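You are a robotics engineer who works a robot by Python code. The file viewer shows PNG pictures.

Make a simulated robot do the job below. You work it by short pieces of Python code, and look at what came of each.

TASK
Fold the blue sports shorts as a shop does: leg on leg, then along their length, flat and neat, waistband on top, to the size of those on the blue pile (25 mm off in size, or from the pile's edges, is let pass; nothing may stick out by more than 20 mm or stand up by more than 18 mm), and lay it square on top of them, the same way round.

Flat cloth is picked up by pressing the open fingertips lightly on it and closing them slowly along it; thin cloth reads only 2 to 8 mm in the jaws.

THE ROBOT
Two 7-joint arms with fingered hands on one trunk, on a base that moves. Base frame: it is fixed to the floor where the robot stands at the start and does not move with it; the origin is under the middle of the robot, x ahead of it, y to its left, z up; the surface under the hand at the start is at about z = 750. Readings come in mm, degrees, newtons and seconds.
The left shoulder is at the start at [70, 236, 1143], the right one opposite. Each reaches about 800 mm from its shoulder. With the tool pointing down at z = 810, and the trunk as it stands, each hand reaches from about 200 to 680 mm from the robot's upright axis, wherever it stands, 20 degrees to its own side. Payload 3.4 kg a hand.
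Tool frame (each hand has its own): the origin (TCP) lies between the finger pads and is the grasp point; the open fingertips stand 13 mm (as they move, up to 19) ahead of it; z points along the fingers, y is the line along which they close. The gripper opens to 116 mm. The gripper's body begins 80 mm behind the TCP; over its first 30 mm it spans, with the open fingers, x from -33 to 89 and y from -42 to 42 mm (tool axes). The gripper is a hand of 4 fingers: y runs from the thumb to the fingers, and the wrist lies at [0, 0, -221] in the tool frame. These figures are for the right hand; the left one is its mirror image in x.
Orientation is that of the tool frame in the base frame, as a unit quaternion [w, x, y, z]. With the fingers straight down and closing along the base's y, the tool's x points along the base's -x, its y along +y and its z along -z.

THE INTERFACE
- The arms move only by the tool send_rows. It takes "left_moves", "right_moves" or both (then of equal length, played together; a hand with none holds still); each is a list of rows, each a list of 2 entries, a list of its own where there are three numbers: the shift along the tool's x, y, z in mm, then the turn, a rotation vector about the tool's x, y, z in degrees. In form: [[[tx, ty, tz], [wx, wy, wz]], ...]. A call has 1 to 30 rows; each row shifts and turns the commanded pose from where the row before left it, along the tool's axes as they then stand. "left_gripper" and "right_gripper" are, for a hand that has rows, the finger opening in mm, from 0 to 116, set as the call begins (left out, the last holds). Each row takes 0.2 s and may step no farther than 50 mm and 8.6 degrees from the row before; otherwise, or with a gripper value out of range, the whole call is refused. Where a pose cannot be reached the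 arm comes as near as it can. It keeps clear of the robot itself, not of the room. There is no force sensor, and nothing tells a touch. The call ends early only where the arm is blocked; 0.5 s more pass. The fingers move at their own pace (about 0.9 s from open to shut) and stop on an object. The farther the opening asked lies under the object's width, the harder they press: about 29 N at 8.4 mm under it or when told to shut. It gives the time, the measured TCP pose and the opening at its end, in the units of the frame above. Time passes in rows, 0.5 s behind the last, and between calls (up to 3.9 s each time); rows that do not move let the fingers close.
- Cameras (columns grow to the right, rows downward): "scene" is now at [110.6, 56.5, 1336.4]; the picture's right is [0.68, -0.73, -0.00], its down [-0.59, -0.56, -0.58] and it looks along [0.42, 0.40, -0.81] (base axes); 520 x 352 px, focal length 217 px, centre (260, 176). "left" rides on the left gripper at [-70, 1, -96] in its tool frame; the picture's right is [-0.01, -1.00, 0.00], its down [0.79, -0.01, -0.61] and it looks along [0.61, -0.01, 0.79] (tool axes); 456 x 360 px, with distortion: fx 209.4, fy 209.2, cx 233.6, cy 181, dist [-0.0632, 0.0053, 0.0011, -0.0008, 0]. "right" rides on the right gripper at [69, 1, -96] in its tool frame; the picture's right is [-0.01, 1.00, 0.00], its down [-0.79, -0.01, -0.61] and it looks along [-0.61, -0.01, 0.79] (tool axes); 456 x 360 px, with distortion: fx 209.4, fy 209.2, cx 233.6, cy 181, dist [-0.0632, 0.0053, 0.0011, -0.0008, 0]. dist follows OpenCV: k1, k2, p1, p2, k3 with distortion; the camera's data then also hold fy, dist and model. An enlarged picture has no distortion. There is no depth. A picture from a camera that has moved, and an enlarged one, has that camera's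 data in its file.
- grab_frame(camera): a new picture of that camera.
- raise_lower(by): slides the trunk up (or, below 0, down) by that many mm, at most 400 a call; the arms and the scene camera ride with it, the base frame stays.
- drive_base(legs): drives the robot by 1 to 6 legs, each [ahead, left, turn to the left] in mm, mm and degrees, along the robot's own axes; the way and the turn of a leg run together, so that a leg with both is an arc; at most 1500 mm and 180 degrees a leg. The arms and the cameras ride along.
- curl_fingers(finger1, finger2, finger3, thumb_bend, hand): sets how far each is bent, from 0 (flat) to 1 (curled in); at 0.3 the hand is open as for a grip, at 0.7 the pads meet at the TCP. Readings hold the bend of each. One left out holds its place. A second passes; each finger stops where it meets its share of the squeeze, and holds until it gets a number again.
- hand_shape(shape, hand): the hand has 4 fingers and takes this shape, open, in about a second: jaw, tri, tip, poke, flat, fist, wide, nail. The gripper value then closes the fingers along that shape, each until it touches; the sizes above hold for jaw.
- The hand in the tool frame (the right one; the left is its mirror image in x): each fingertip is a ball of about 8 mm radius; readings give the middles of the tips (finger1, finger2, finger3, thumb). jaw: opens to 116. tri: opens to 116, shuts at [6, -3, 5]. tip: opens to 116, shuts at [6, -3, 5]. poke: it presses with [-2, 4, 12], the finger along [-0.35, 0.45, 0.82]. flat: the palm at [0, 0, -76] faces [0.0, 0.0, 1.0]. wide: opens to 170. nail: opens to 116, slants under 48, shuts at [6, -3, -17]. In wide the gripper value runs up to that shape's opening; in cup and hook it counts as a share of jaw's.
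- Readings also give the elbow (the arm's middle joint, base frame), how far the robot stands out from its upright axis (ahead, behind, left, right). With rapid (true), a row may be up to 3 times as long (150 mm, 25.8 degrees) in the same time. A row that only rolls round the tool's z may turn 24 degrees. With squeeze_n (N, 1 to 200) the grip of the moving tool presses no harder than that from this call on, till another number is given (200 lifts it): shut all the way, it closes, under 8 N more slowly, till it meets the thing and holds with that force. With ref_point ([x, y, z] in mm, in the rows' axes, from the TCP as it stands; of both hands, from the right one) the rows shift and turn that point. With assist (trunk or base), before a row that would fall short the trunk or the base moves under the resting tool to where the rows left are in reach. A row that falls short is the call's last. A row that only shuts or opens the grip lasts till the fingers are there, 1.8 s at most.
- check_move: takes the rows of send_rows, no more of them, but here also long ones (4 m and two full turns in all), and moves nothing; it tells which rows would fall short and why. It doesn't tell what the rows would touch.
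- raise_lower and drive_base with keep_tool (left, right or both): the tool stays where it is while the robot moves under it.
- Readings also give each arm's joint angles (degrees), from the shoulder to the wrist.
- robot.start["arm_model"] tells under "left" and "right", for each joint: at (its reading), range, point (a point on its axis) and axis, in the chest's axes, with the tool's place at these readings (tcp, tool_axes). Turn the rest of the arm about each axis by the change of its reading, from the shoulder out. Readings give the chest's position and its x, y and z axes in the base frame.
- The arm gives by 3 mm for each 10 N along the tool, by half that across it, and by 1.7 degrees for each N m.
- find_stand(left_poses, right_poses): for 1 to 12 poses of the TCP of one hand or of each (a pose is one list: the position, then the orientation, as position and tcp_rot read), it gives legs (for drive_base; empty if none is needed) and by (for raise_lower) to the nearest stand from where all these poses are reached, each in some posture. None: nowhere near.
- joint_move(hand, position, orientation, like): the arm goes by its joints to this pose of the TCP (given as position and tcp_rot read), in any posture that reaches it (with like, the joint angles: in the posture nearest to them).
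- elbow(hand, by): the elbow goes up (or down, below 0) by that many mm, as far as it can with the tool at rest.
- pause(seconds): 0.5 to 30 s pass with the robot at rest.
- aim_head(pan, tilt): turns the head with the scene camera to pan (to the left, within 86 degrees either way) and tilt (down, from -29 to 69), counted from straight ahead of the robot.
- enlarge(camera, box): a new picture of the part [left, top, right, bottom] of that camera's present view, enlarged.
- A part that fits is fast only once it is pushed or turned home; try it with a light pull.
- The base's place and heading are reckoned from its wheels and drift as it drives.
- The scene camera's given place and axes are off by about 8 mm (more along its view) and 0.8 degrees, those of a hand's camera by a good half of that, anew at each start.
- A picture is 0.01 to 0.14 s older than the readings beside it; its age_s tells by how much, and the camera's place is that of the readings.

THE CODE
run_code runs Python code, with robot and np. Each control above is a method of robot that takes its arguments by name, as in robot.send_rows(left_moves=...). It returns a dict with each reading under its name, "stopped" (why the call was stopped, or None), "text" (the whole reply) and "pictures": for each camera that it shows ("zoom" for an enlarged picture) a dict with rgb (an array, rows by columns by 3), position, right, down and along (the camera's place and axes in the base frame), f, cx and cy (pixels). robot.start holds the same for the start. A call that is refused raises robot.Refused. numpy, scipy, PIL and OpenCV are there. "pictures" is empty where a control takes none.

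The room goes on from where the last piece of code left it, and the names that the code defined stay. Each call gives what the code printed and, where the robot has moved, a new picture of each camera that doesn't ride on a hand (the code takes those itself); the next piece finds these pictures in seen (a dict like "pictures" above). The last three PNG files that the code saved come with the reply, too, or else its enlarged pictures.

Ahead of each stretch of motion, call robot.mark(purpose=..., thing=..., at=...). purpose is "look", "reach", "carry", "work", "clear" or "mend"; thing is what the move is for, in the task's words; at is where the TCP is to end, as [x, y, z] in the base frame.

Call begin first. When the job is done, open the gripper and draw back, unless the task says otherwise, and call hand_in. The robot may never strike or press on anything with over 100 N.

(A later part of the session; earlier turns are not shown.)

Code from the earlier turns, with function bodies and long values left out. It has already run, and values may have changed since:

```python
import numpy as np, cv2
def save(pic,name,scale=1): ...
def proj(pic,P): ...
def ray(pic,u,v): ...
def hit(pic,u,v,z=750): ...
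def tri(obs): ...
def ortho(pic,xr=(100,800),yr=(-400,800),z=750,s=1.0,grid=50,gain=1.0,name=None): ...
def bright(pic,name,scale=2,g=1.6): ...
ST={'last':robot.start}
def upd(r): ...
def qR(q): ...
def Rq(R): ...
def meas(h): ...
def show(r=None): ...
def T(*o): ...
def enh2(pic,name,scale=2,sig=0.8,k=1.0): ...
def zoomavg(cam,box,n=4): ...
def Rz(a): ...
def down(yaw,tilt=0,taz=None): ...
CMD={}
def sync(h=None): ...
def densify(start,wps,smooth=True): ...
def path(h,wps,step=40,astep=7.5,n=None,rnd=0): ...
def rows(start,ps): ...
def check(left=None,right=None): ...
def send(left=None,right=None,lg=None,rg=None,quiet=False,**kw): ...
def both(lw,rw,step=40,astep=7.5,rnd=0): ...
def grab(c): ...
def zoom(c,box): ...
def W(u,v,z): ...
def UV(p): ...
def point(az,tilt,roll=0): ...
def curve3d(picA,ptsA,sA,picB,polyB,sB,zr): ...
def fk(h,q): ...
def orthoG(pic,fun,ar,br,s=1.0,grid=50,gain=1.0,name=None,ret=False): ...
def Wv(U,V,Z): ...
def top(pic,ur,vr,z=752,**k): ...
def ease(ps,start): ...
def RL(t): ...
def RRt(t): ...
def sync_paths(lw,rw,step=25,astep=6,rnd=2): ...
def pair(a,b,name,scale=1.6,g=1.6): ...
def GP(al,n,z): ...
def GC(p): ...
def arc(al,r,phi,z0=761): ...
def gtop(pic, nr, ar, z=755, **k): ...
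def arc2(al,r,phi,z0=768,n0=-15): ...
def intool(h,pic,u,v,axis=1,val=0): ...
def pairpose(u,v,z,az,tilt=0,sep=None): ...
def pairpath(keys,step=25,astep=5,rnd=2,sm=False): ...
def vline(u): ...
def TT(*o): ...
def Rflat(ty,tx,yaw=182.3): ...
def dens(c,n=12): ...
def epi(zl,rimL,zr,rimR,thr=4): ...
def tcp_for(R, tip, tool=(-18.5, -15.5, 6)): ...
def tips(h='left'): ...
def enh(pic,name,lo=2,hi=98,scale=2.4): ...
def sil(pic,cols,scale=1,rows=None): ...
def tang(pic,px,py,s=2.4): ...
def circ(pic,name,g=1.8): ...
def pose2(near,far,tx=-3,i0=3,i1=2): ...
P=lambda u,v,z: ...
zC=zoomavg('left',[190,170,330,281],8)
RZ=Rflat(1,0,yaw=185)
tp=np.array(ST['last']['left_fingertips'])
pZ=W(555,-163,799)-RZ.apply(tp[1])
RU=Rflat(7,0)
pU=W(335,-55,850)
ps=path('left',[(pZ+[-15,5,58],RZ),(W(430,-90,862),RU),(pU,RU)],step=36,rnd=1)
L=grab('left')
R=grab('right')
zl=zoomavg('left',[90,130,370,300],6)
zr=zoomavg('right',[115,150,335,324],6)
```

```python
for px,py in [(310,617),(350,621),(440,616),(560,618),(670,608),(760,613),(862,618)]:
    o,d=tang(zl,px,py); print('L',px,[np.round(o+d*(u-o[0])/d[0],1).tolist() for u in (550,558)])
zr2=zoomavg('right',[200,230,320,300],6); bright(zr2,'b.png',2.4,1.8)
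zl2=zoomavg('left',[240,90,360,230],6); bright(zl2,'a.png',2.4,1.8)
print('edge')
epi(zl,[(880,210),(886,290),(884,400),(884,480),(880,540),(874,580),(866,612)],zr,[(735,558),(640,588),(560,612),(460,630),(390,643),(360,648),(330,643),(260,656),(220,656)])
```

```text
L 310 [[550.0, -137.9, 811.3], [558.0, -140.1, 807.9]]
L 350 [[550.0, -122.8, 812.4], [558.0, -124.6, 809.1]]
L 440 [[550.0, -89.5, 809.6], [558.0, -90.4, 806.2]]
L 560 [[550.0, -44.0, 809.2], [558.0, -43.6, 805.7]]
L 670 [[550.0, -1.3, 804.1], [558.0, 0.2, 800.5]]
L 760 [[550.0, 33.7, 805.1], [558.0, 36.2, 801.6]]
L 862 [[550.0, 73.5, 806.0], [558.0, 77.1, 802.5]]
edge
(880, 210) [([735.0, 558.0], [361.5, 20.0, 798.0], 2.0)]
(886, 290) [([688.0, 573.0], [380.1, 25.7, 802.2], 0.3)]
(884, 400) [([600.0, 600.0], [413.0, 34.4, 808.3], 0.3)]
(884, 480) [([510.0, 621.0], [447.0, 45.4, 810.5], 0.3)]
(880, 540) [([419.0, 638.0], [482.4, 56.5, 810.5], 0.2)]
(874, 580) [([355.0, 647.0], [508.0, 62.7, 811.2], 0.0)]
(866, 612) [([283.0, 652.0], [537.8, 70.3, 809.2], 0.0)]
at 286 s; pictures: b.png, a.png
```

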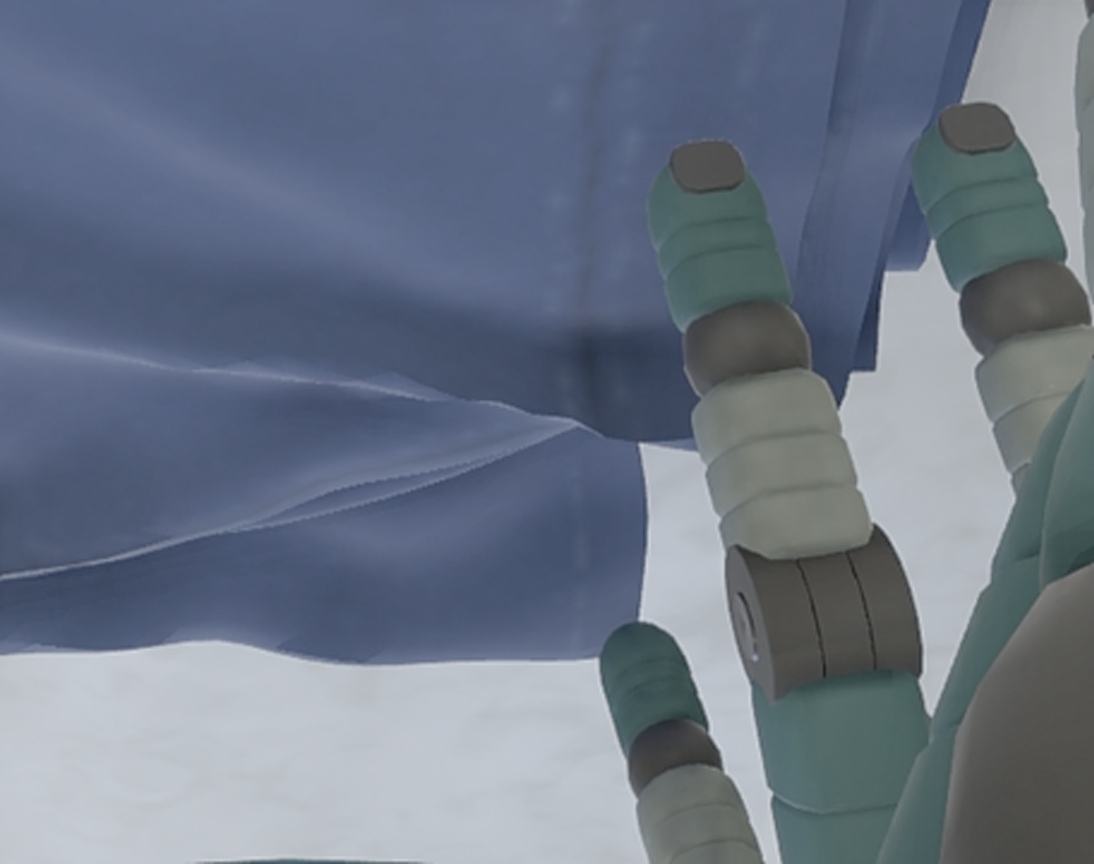

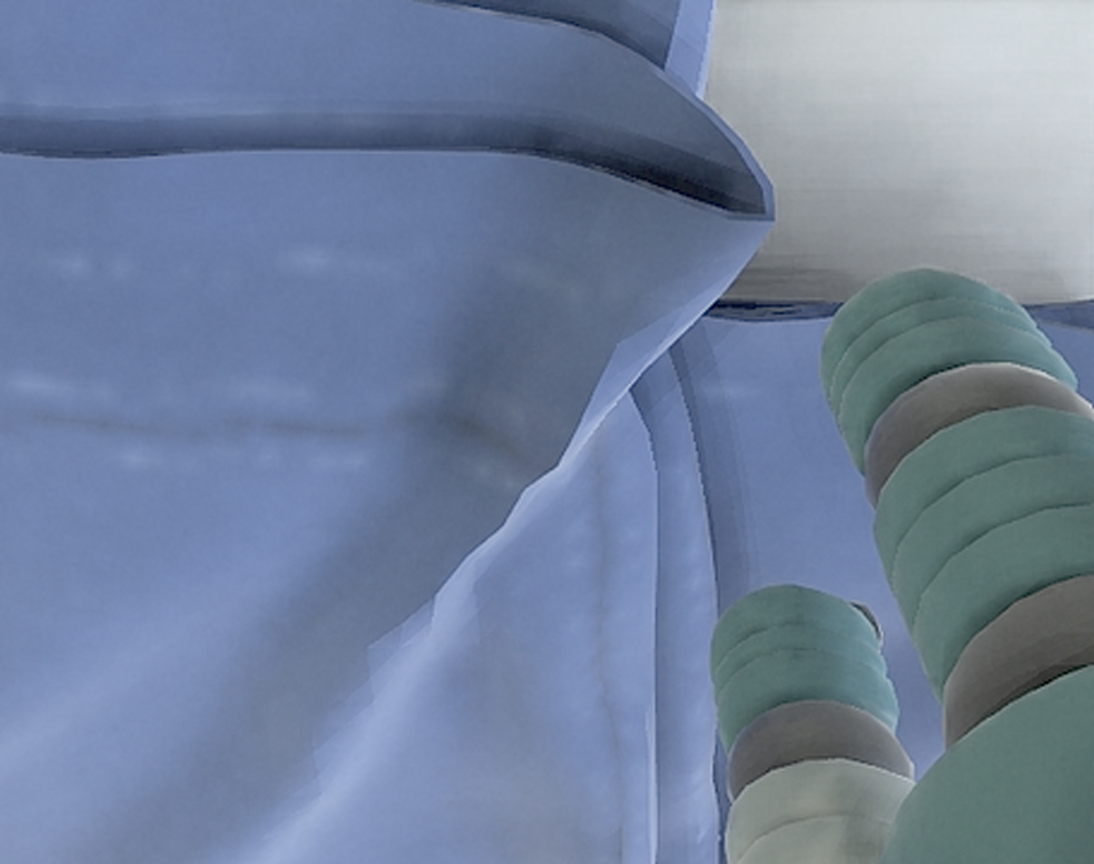

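```python
epi(zl2,[(660,345),(620,375),(590,420),(558,467),(527,488),(505,527),(470,560),(435,605),(400,680),(330,780)],zr2,[(695,450),(640,443),(605,438),(578,424),(530,414),(495,403),(440,399),(380,385),(300,378),(240,371),(190,369),(100,352),(0,335)])
print('tip',TT((zl2,773,218,2.4),(zC,0,0,2.4))[0] if False else '')
for z in (808,812,816): print(UV(hit(zl2,773/2.4,218/2.4,z)))
```

```text
(660, 345) [([695.0, 450.0], [340.7, 10.9, 808.4], 1.1)]
(620, 375) [([695.0, 450.0], [342.3, 5.2, 812.1], 0.6)]
(590, 420) [([672.0, 447.0], [347.5, 2.4, 813.6], 0.1)]
(558, 467) [([634.0, 442.0], [354.8, 0.5, 813.9], 0.0)]
(527, 488) [([625.0, 441.0], [357.1, -3.3, 815.7], 0.0)]
(505, 527) [([566.0, 422.0], [367.5, -2.6, 811.5], 0.1)]
(470, 560) [([538.0, 416.0], [373.1, -6.3, 812.5], 0.0)]
(435, 605) [([481.0, 402.0], [383.6, -8.6, 811.1], 0.1)]
(400, 680) [([367.0, 384.0], [404.6, -9.1, 807.5], 0.0)]
(330, 780) [([232.0, 371.0], [429.3, -16.5, 809.3], 0.1)]
tip 
[322.3  17.1 808. ]
[320.3  14.8 812. ]
[318.2  12.5 816. ]
at 286 s; pictures: none, as the robot has not moved
```

```python
p3,R3,x=pose2((348.5,0,799.5),(385,-11,798),tx=-2); print(UV(p3),x)
for t in ST['last']['left_fingertips']: print(UV(p3+R3.apply(t)))
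ev=W(0,1,0)-W(0,0,0)
ps=path('left',[(p3+[0,0,34]-4*ev,R3)],step=14,astep=5)+[(p3+np.array([0,0,d])-e*ev,R3) for d,e in ((25,4),(18,3.5),(11,2),(5,0.5),(1,0),(0,0),(0,0))]
check(left=ps)
robot.mark(purpose='work',thing='blue sports shorts',at=p3.tolist())
r=send(left=ps); tips()
zl=zoomavg('left',[260,50,440,220],3); bright(zl,'a.png',2.4,1.8)
pU=W(325,0,858); RU=Rflat(7,0)
robot.mark(purpose='clear',thing='blue sports shorts',at=pU.tolist())
ps=[(p3+np.array([0,0,d]),R3) for d in (5,15,28)]
CM=CMD['left']; CMD['left']=ps[-1]; ps+=path('left',[(p3+[-3,8,45],R3),(pU,RU)],step=22,astep=5,rnd=1); CMD['left']=CM
r=send(left=ps)
zl=zoomavg('left',[150,70,330,240],4); bright(zl,'b.png',2.4,1.8)
zr=zoomavg('right',[200,200,330,303],4); bright(zr,'c.png',2.4,1.8)
```

```text
[345.9 -67.5 805.5] [ -0.34817554 162.05752888]
[ 307.5 -124.6  802.3]
[ 343.6 -135.4  803.3]
[384.3 -10.8 798. ]
[ 3.492e+02 -2.000e-01  7.995e+02]
every row is in reach
left fingertips at the last pose, as now bent (base frame): [[323.0, -79.0, 803.0], [360.0, -86.0, 803.0], [383.0, 44.0, 798.0], [346.0, 51.0, 799.0]]
left at [352.6 -17.6 805.7] err [0.7 1.1 0.2] ang 0.3 gap 115.9 tipz [5.5, 4.6, 5.3, 5.0] q [88.6, 7.5, -111.6, 117.1, 77.8, -69.5, 4.0]
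[ 308.6 -123.7  802.2]
[ 344.6 -134.4  803.3]
[385.   -9.7 798.4]
[348.6   2.5 798.5]
left at [322.4  46.4 857.9] err [ 0.6  1.2 -0.1] ang 0.3 gap 115.9 tipz [5.5, 4.6, 5.3, 5.2] q [95.8, 18.1, -109.9, 138.0, 73.5, -77.3, 34.0]
at 291 s; pictures: scene, a.png, b.png, c.png
```

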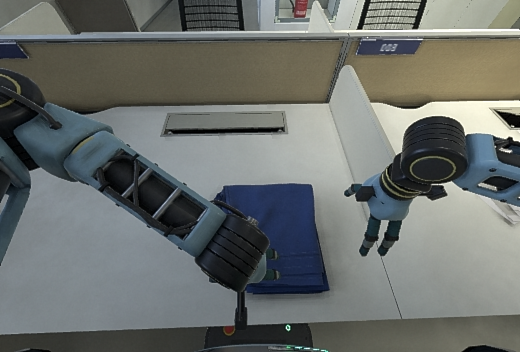

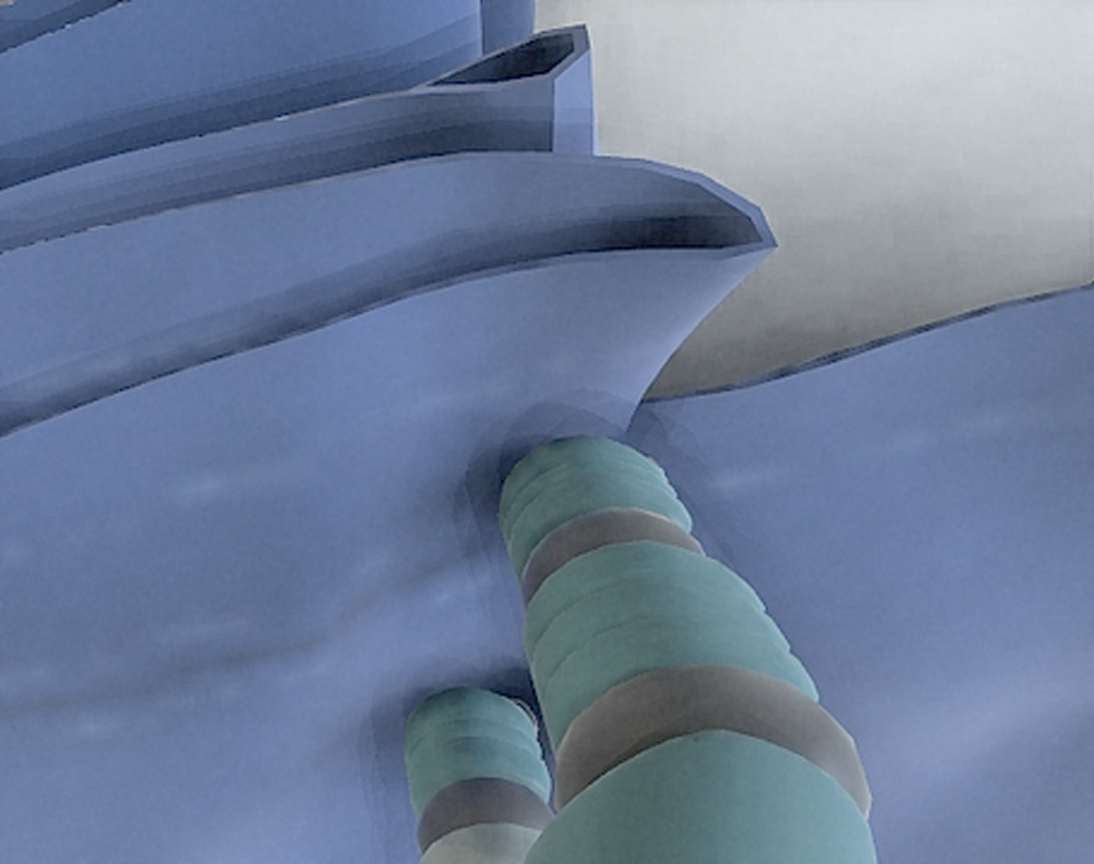

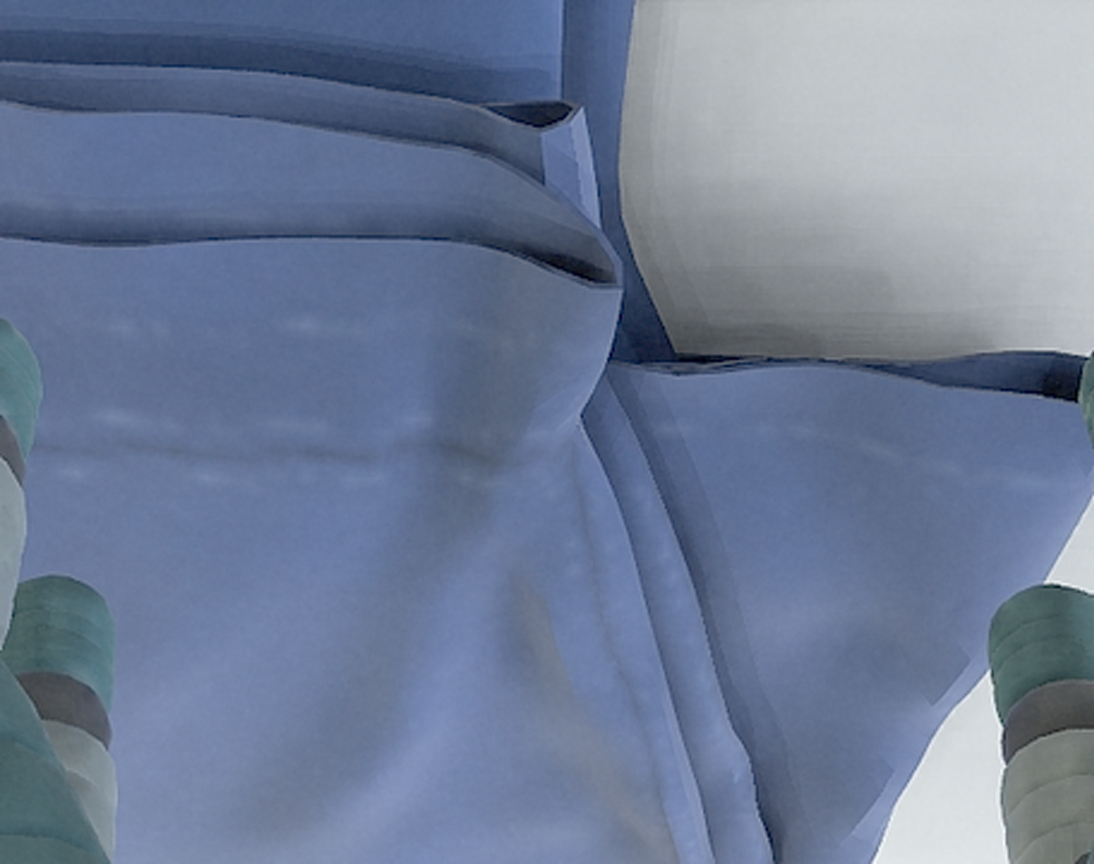

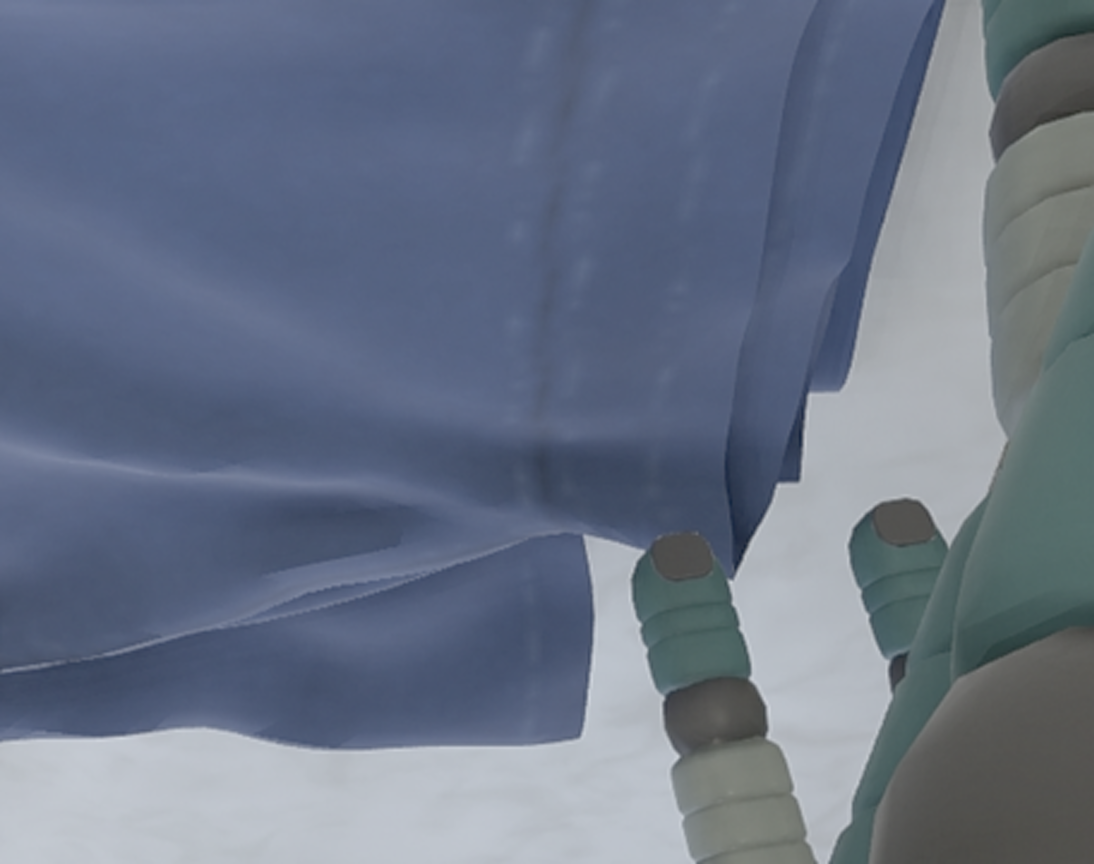

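```python
print('tip',TT((zl,621,288,2.4),(zr,732,579,2.4)))
epi(zl,[(621,288),(616,335),(600,378),(581,416),(600,470),(625,530)],zr,[(732,579),(690,563),(640,546),(590,534),(545,535),(470,557),(400,577)])
epi(zl,[(300,238),(450,240),(500,250),(560,272),(600,286)],zr,[(765,250),(748,330),(732,400),(725,460),(727,510),(732,550),(732,579)])
```

```text
tip (array([320.1,  16.2, 811. ]), array([1.3, 1.3]))
(621, 288) [([732.0, 579.0], [320.0, 16.2, 811.0], 1.3)]
(616, 335) [([700.0, 567.0], [327.4, 15.9, 809.4], 0.0)]
(600, 378) [([652.0, 550.0], [337.2, 14.7, 806.3], 0.0)]
(581, 416) [([615.0, 540.0], [345.3, 12.4, 805.3], 0.1)]
(600, 470) [([545.0, 535.0], [359.5, 17.2, 801.4], 0.3)]
(625, 530) [([476.0, 555.0], [373.7, 23.6, 801.9], 0.2)]
(300, 238) [([741.0, 359.0], [322.8, -33.5, 792.8], 0.1)]
(450, 240) [([729.0, 425.0], [321.8, -10.0, 792.5], 0.1)]
(500, 250) [([725.0, 460.0], [321.9, -2.0, 795.4], 0.1)]
(560, 272) [([727.0, 513.0], [321.4, 7.2, 802.2], 0.1)]
(600, 286) [([732.0, 550.0], [320.6, 12.9, 807.3], 0.1)]
at 291 s; pictures: none, as the robot has not moved
```

```python
pL=W(440,250,900); pR=W(425,-258,955)
lw=[(W(350,50,885),RU),(pL,Rflat(7,0))]; rw=[(pR,CMD['right'][1])]
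pl=path('left',lw,step=38,rnd=1); pr=path('right',rw,n=len(pl))
check(left=pl,right=pr)
```

```text
left hand would fall short: row 3, 4, 5 (row 3: joint 4 at its end (1 is at the shoulder); short by 32.0 mm and 0.0 degrees; another posture of the arm reaches the last pose; with assist the robot looks for a place from which the rows are in reach)
left fingertips at the last pose, as now bent (base frame): [[395.0, 241.0, 893.0], [433.0, 248.0, 897.0], [409.0, 378.0, 897.0], [372.0, 371.0, 892.0]]
right fingertips at the last pose, as now bent (base frame): [[394.0, -224.0, 949.0], [388.0, -186.0, 949.0], [519.0, -168.0, 949.0], [524.0, -205.0, 949.0]]
at 291 s; pictures: scene
```

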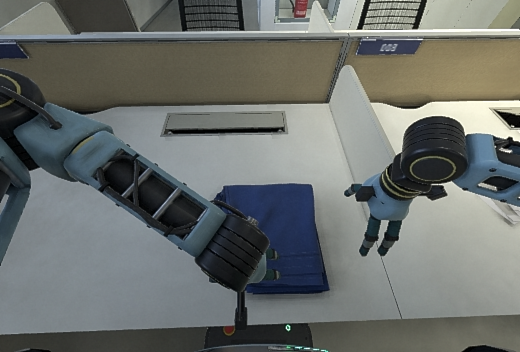

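```python
pL=W(465,255,905)
pl=path('left',[(W(395,55,885),RU),(W(445,150,900),RU),(pL,RU)],step=38,rnd=1); pr=path('right',rw,n=len(pl))
c=robot.check_move(left_moves=rows(CMD['left'],pl),right_moves=rows(CMD['right'],pr)); print(c['text'][:200])
if 'every row is in reach' in c['text']:
    robot.mark(purpose='clear',thing='blue sports shorts',at=pL.tolist())
    r=send(left=pl,right=pr)
    zs=zoomavg('scene',[185,165,345,305],8); bright(zs,'a.png',2.4,2.0)
    top(zs,(250,600),(-220,150),z=795,s=2.6,gain=2.2,name='b.png')
    L=grab('left');R=grab('right');pair(L,R,'c.png')
```

```text
every row is in reach
left fingertips at the last pose, as now bent (base frame): [[419.0, 250.0, 898.0], [457.0, 257.0, 902.0], [433.0, 387.0, 902.0], [396.0, 380.0, 897.0]]
right fingertips at the l
left at [425.5 318.4 904.7] err [ 0.5  1.2 -0.3] ang 0.3 gap 115.9 tipz [5.5, 4.6, 5.3, 5.2] q [107.9, 79.5, -113.4, 131.2, 83.2, -79.0, -35.9]
right at [ 456.6 -194.6  954.8] err [-0.2  1.7 -0.2] ang 0.2 gap 115.9 tipz [4.5, 4.9, 4.8, 6.4] q [85.7, 71.9, -79.1, 135.6, 93.8, -95.7, -116.1]
at 295 s; pictures: scene, a.png, b.png, c.png
```

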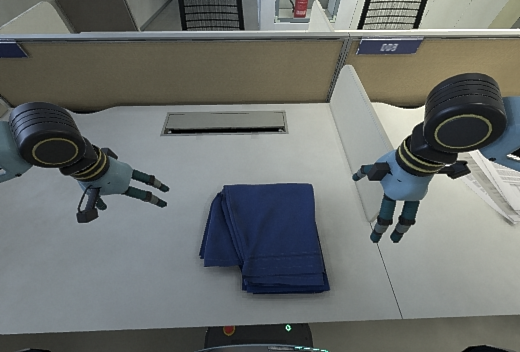

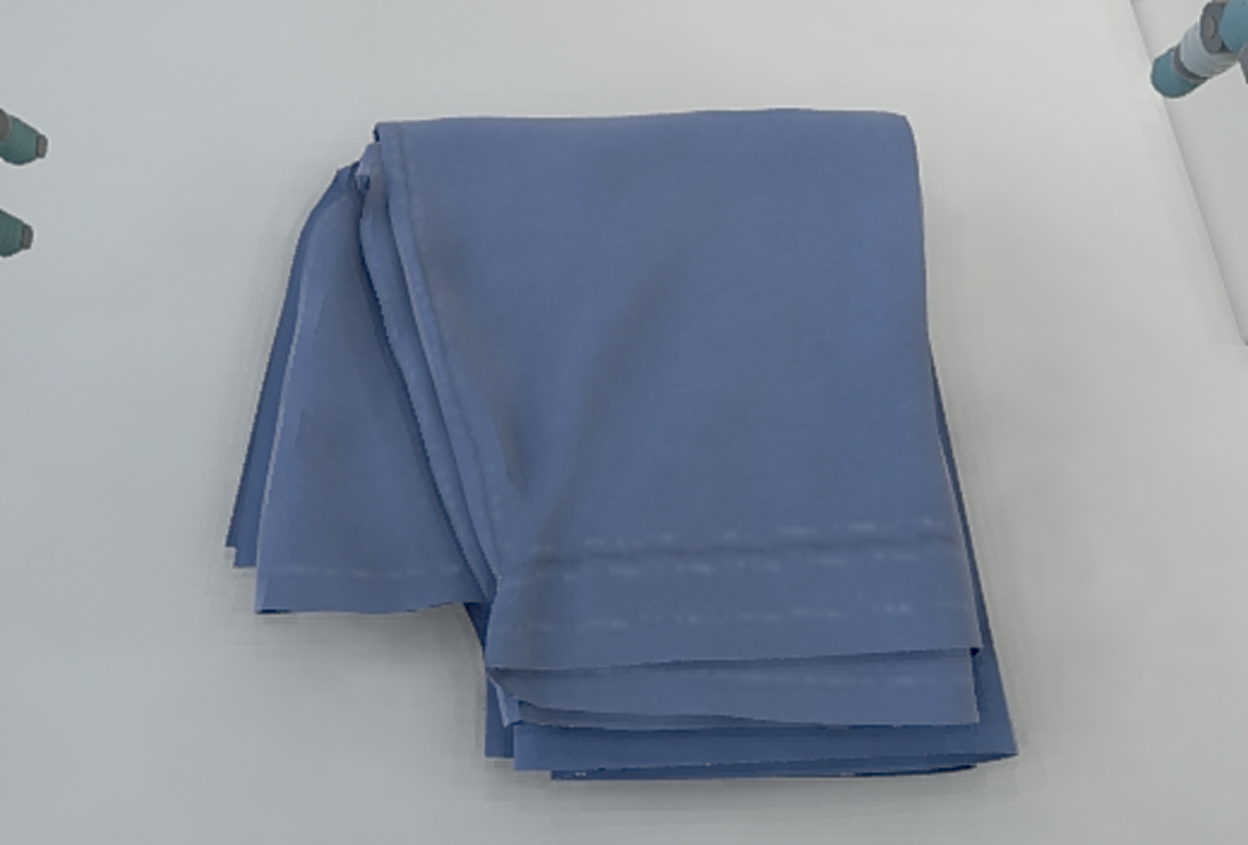

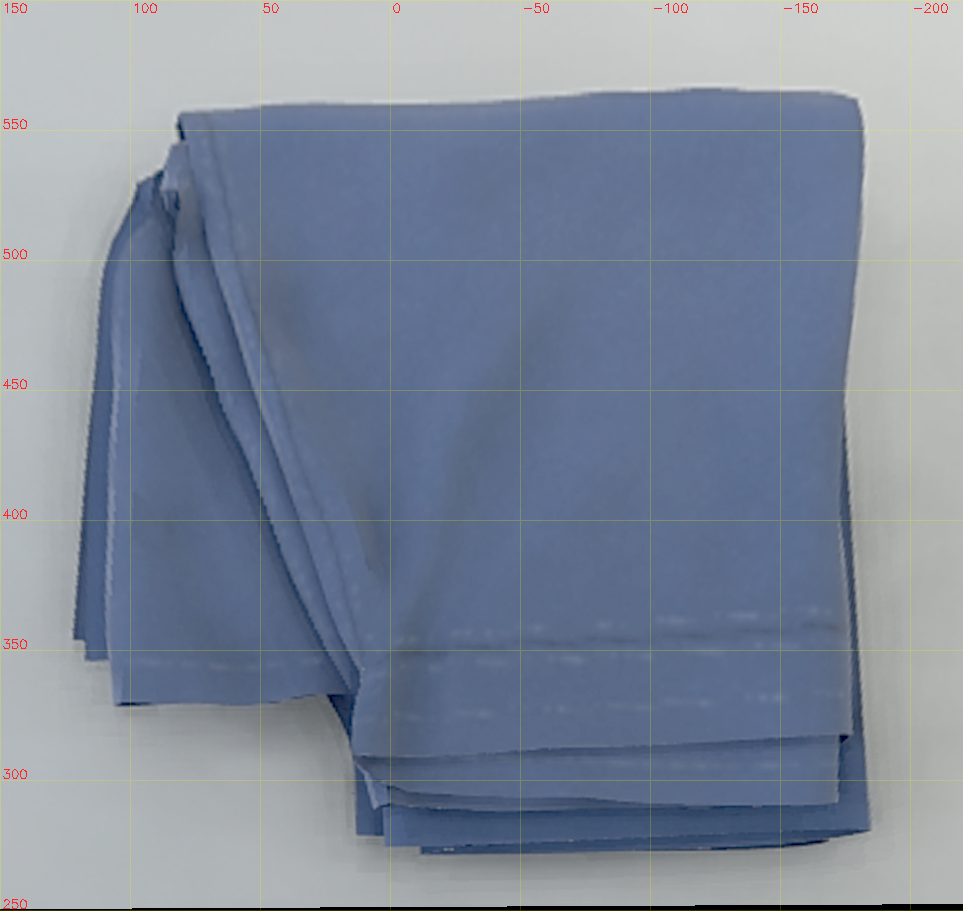

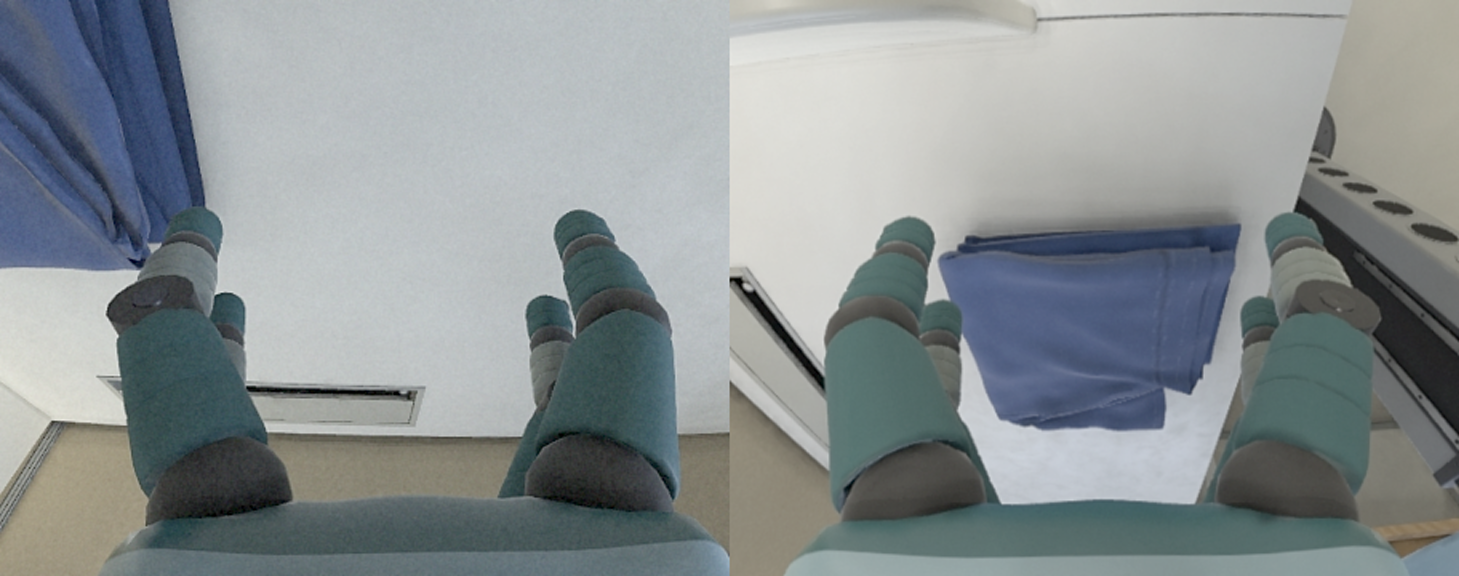

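```python
zr=zoomavg('right',[120,130,200,193],8); bright(zr,'a.png',2.4,1.8)
zl=zoomavg('left',[0,60,150,178],8); bright(zl,'b.png',2.4,2.2)
```

```text
at 295 s; pictures: a.png, b.png
```

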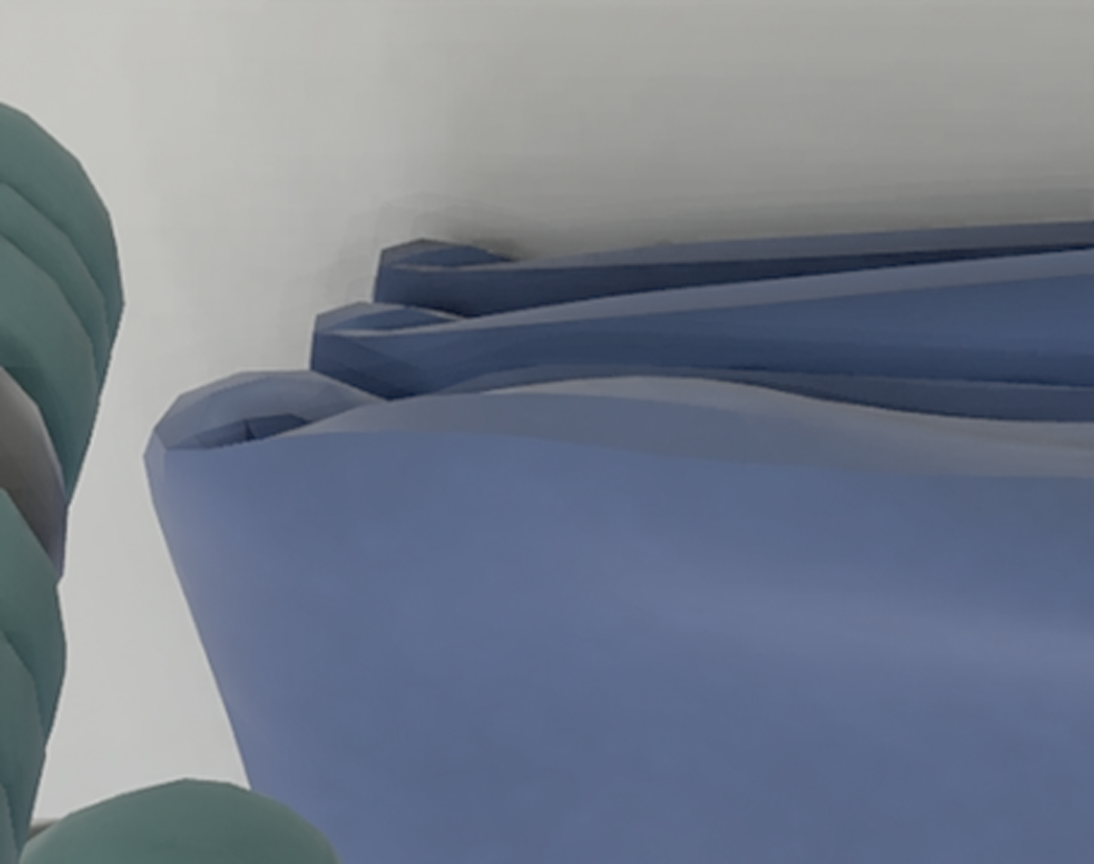

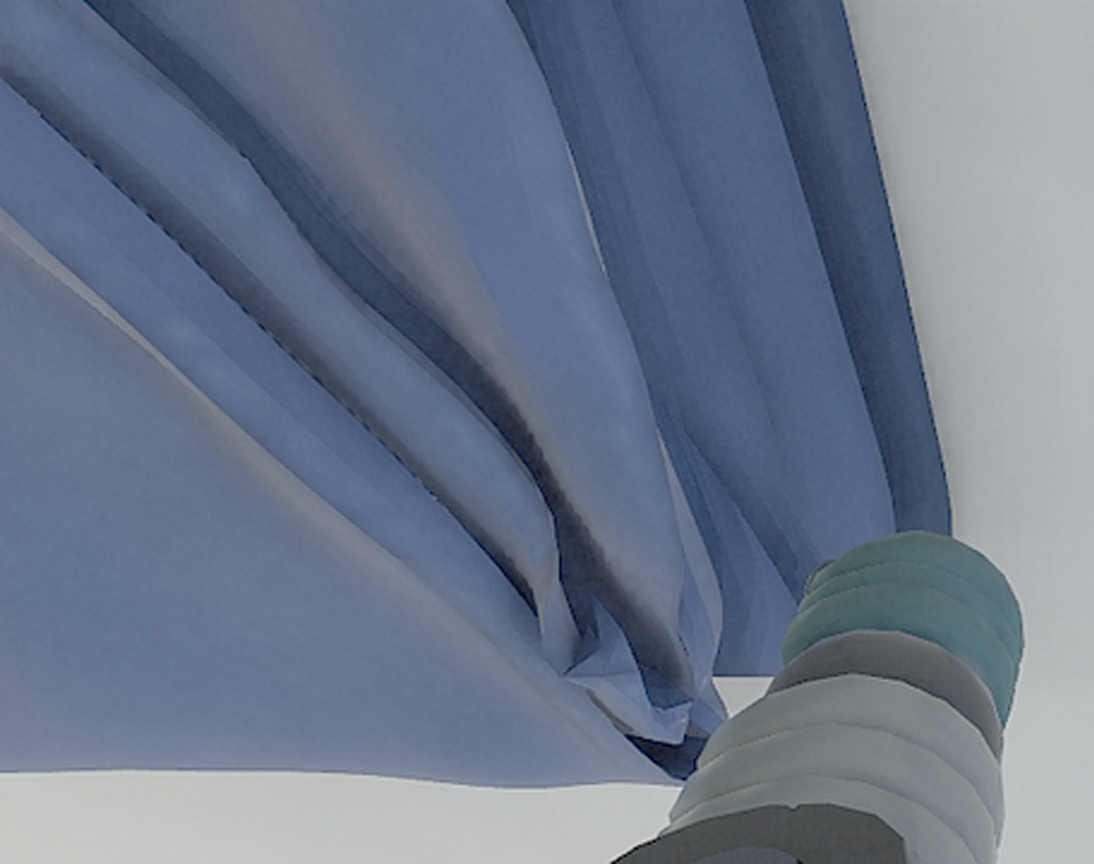

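```python
for nm,px,py,z in [('pile low',378,265,760),('pile top',313,333,775),('packet',146,456,797),('packet top',200,448,803)]:
    print(nm,UV(hit(zr,px/2.4,py/2.4,z)))
print('pile far left',UV(hit(zl,750/2.4,677/2.4,777)))
print('packet far left',UV(hit(zl,500/2.4,787/2.4,802)),UV(hit(zl,100/2.4,770/2.4,802)))
zr3=zoomavg('right',[250,120,340,191],6); bright(zr3,'a.png',2.4,1.8)
```

```text
pile low [ 561.8 -169.2  760. ]
pile top [ 564.3 -168.6  775. ]
packet [ 575.3 -166.1  797. ]
packet top [ 565.7 -170.9  803. ]
pile far left [551.6  82.1 777. ]
packet far left [561.8  42.2 802. ] [562. -33. 802.]
at 295 s; pictures: a.png
```

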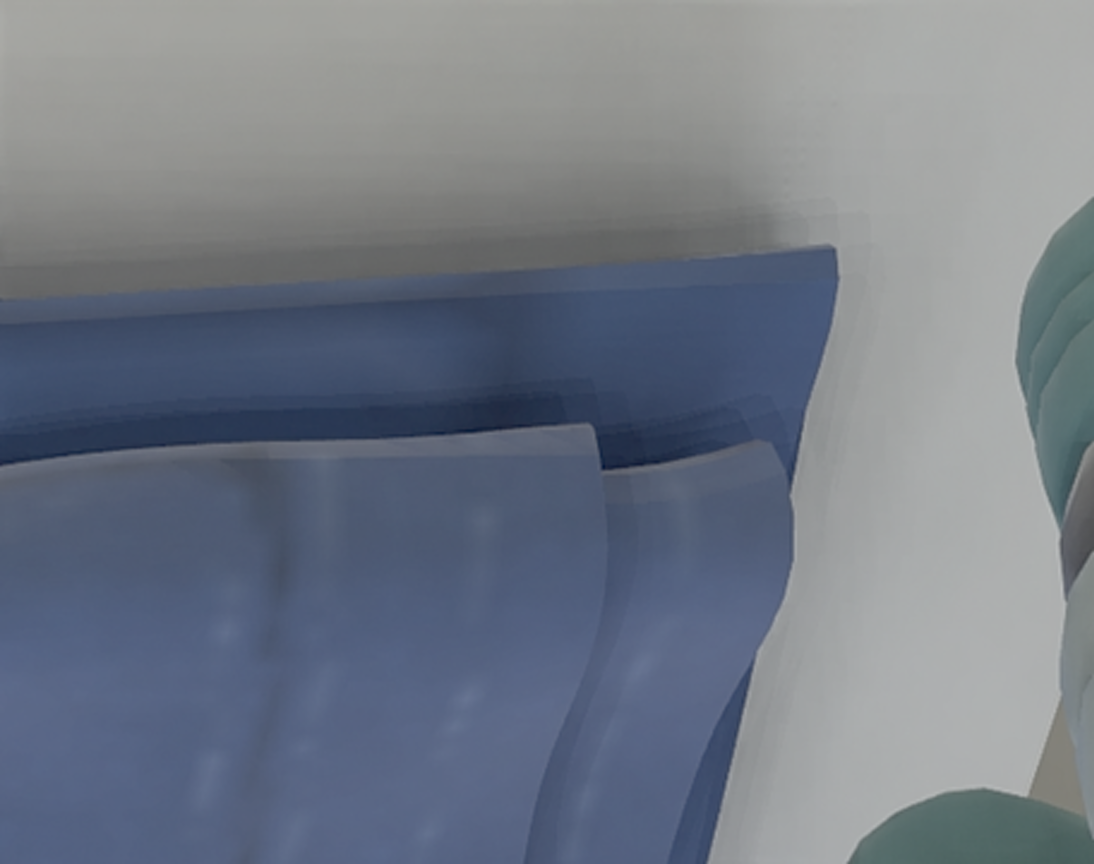

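Request:
hand_in()

```text
Handed in.
```

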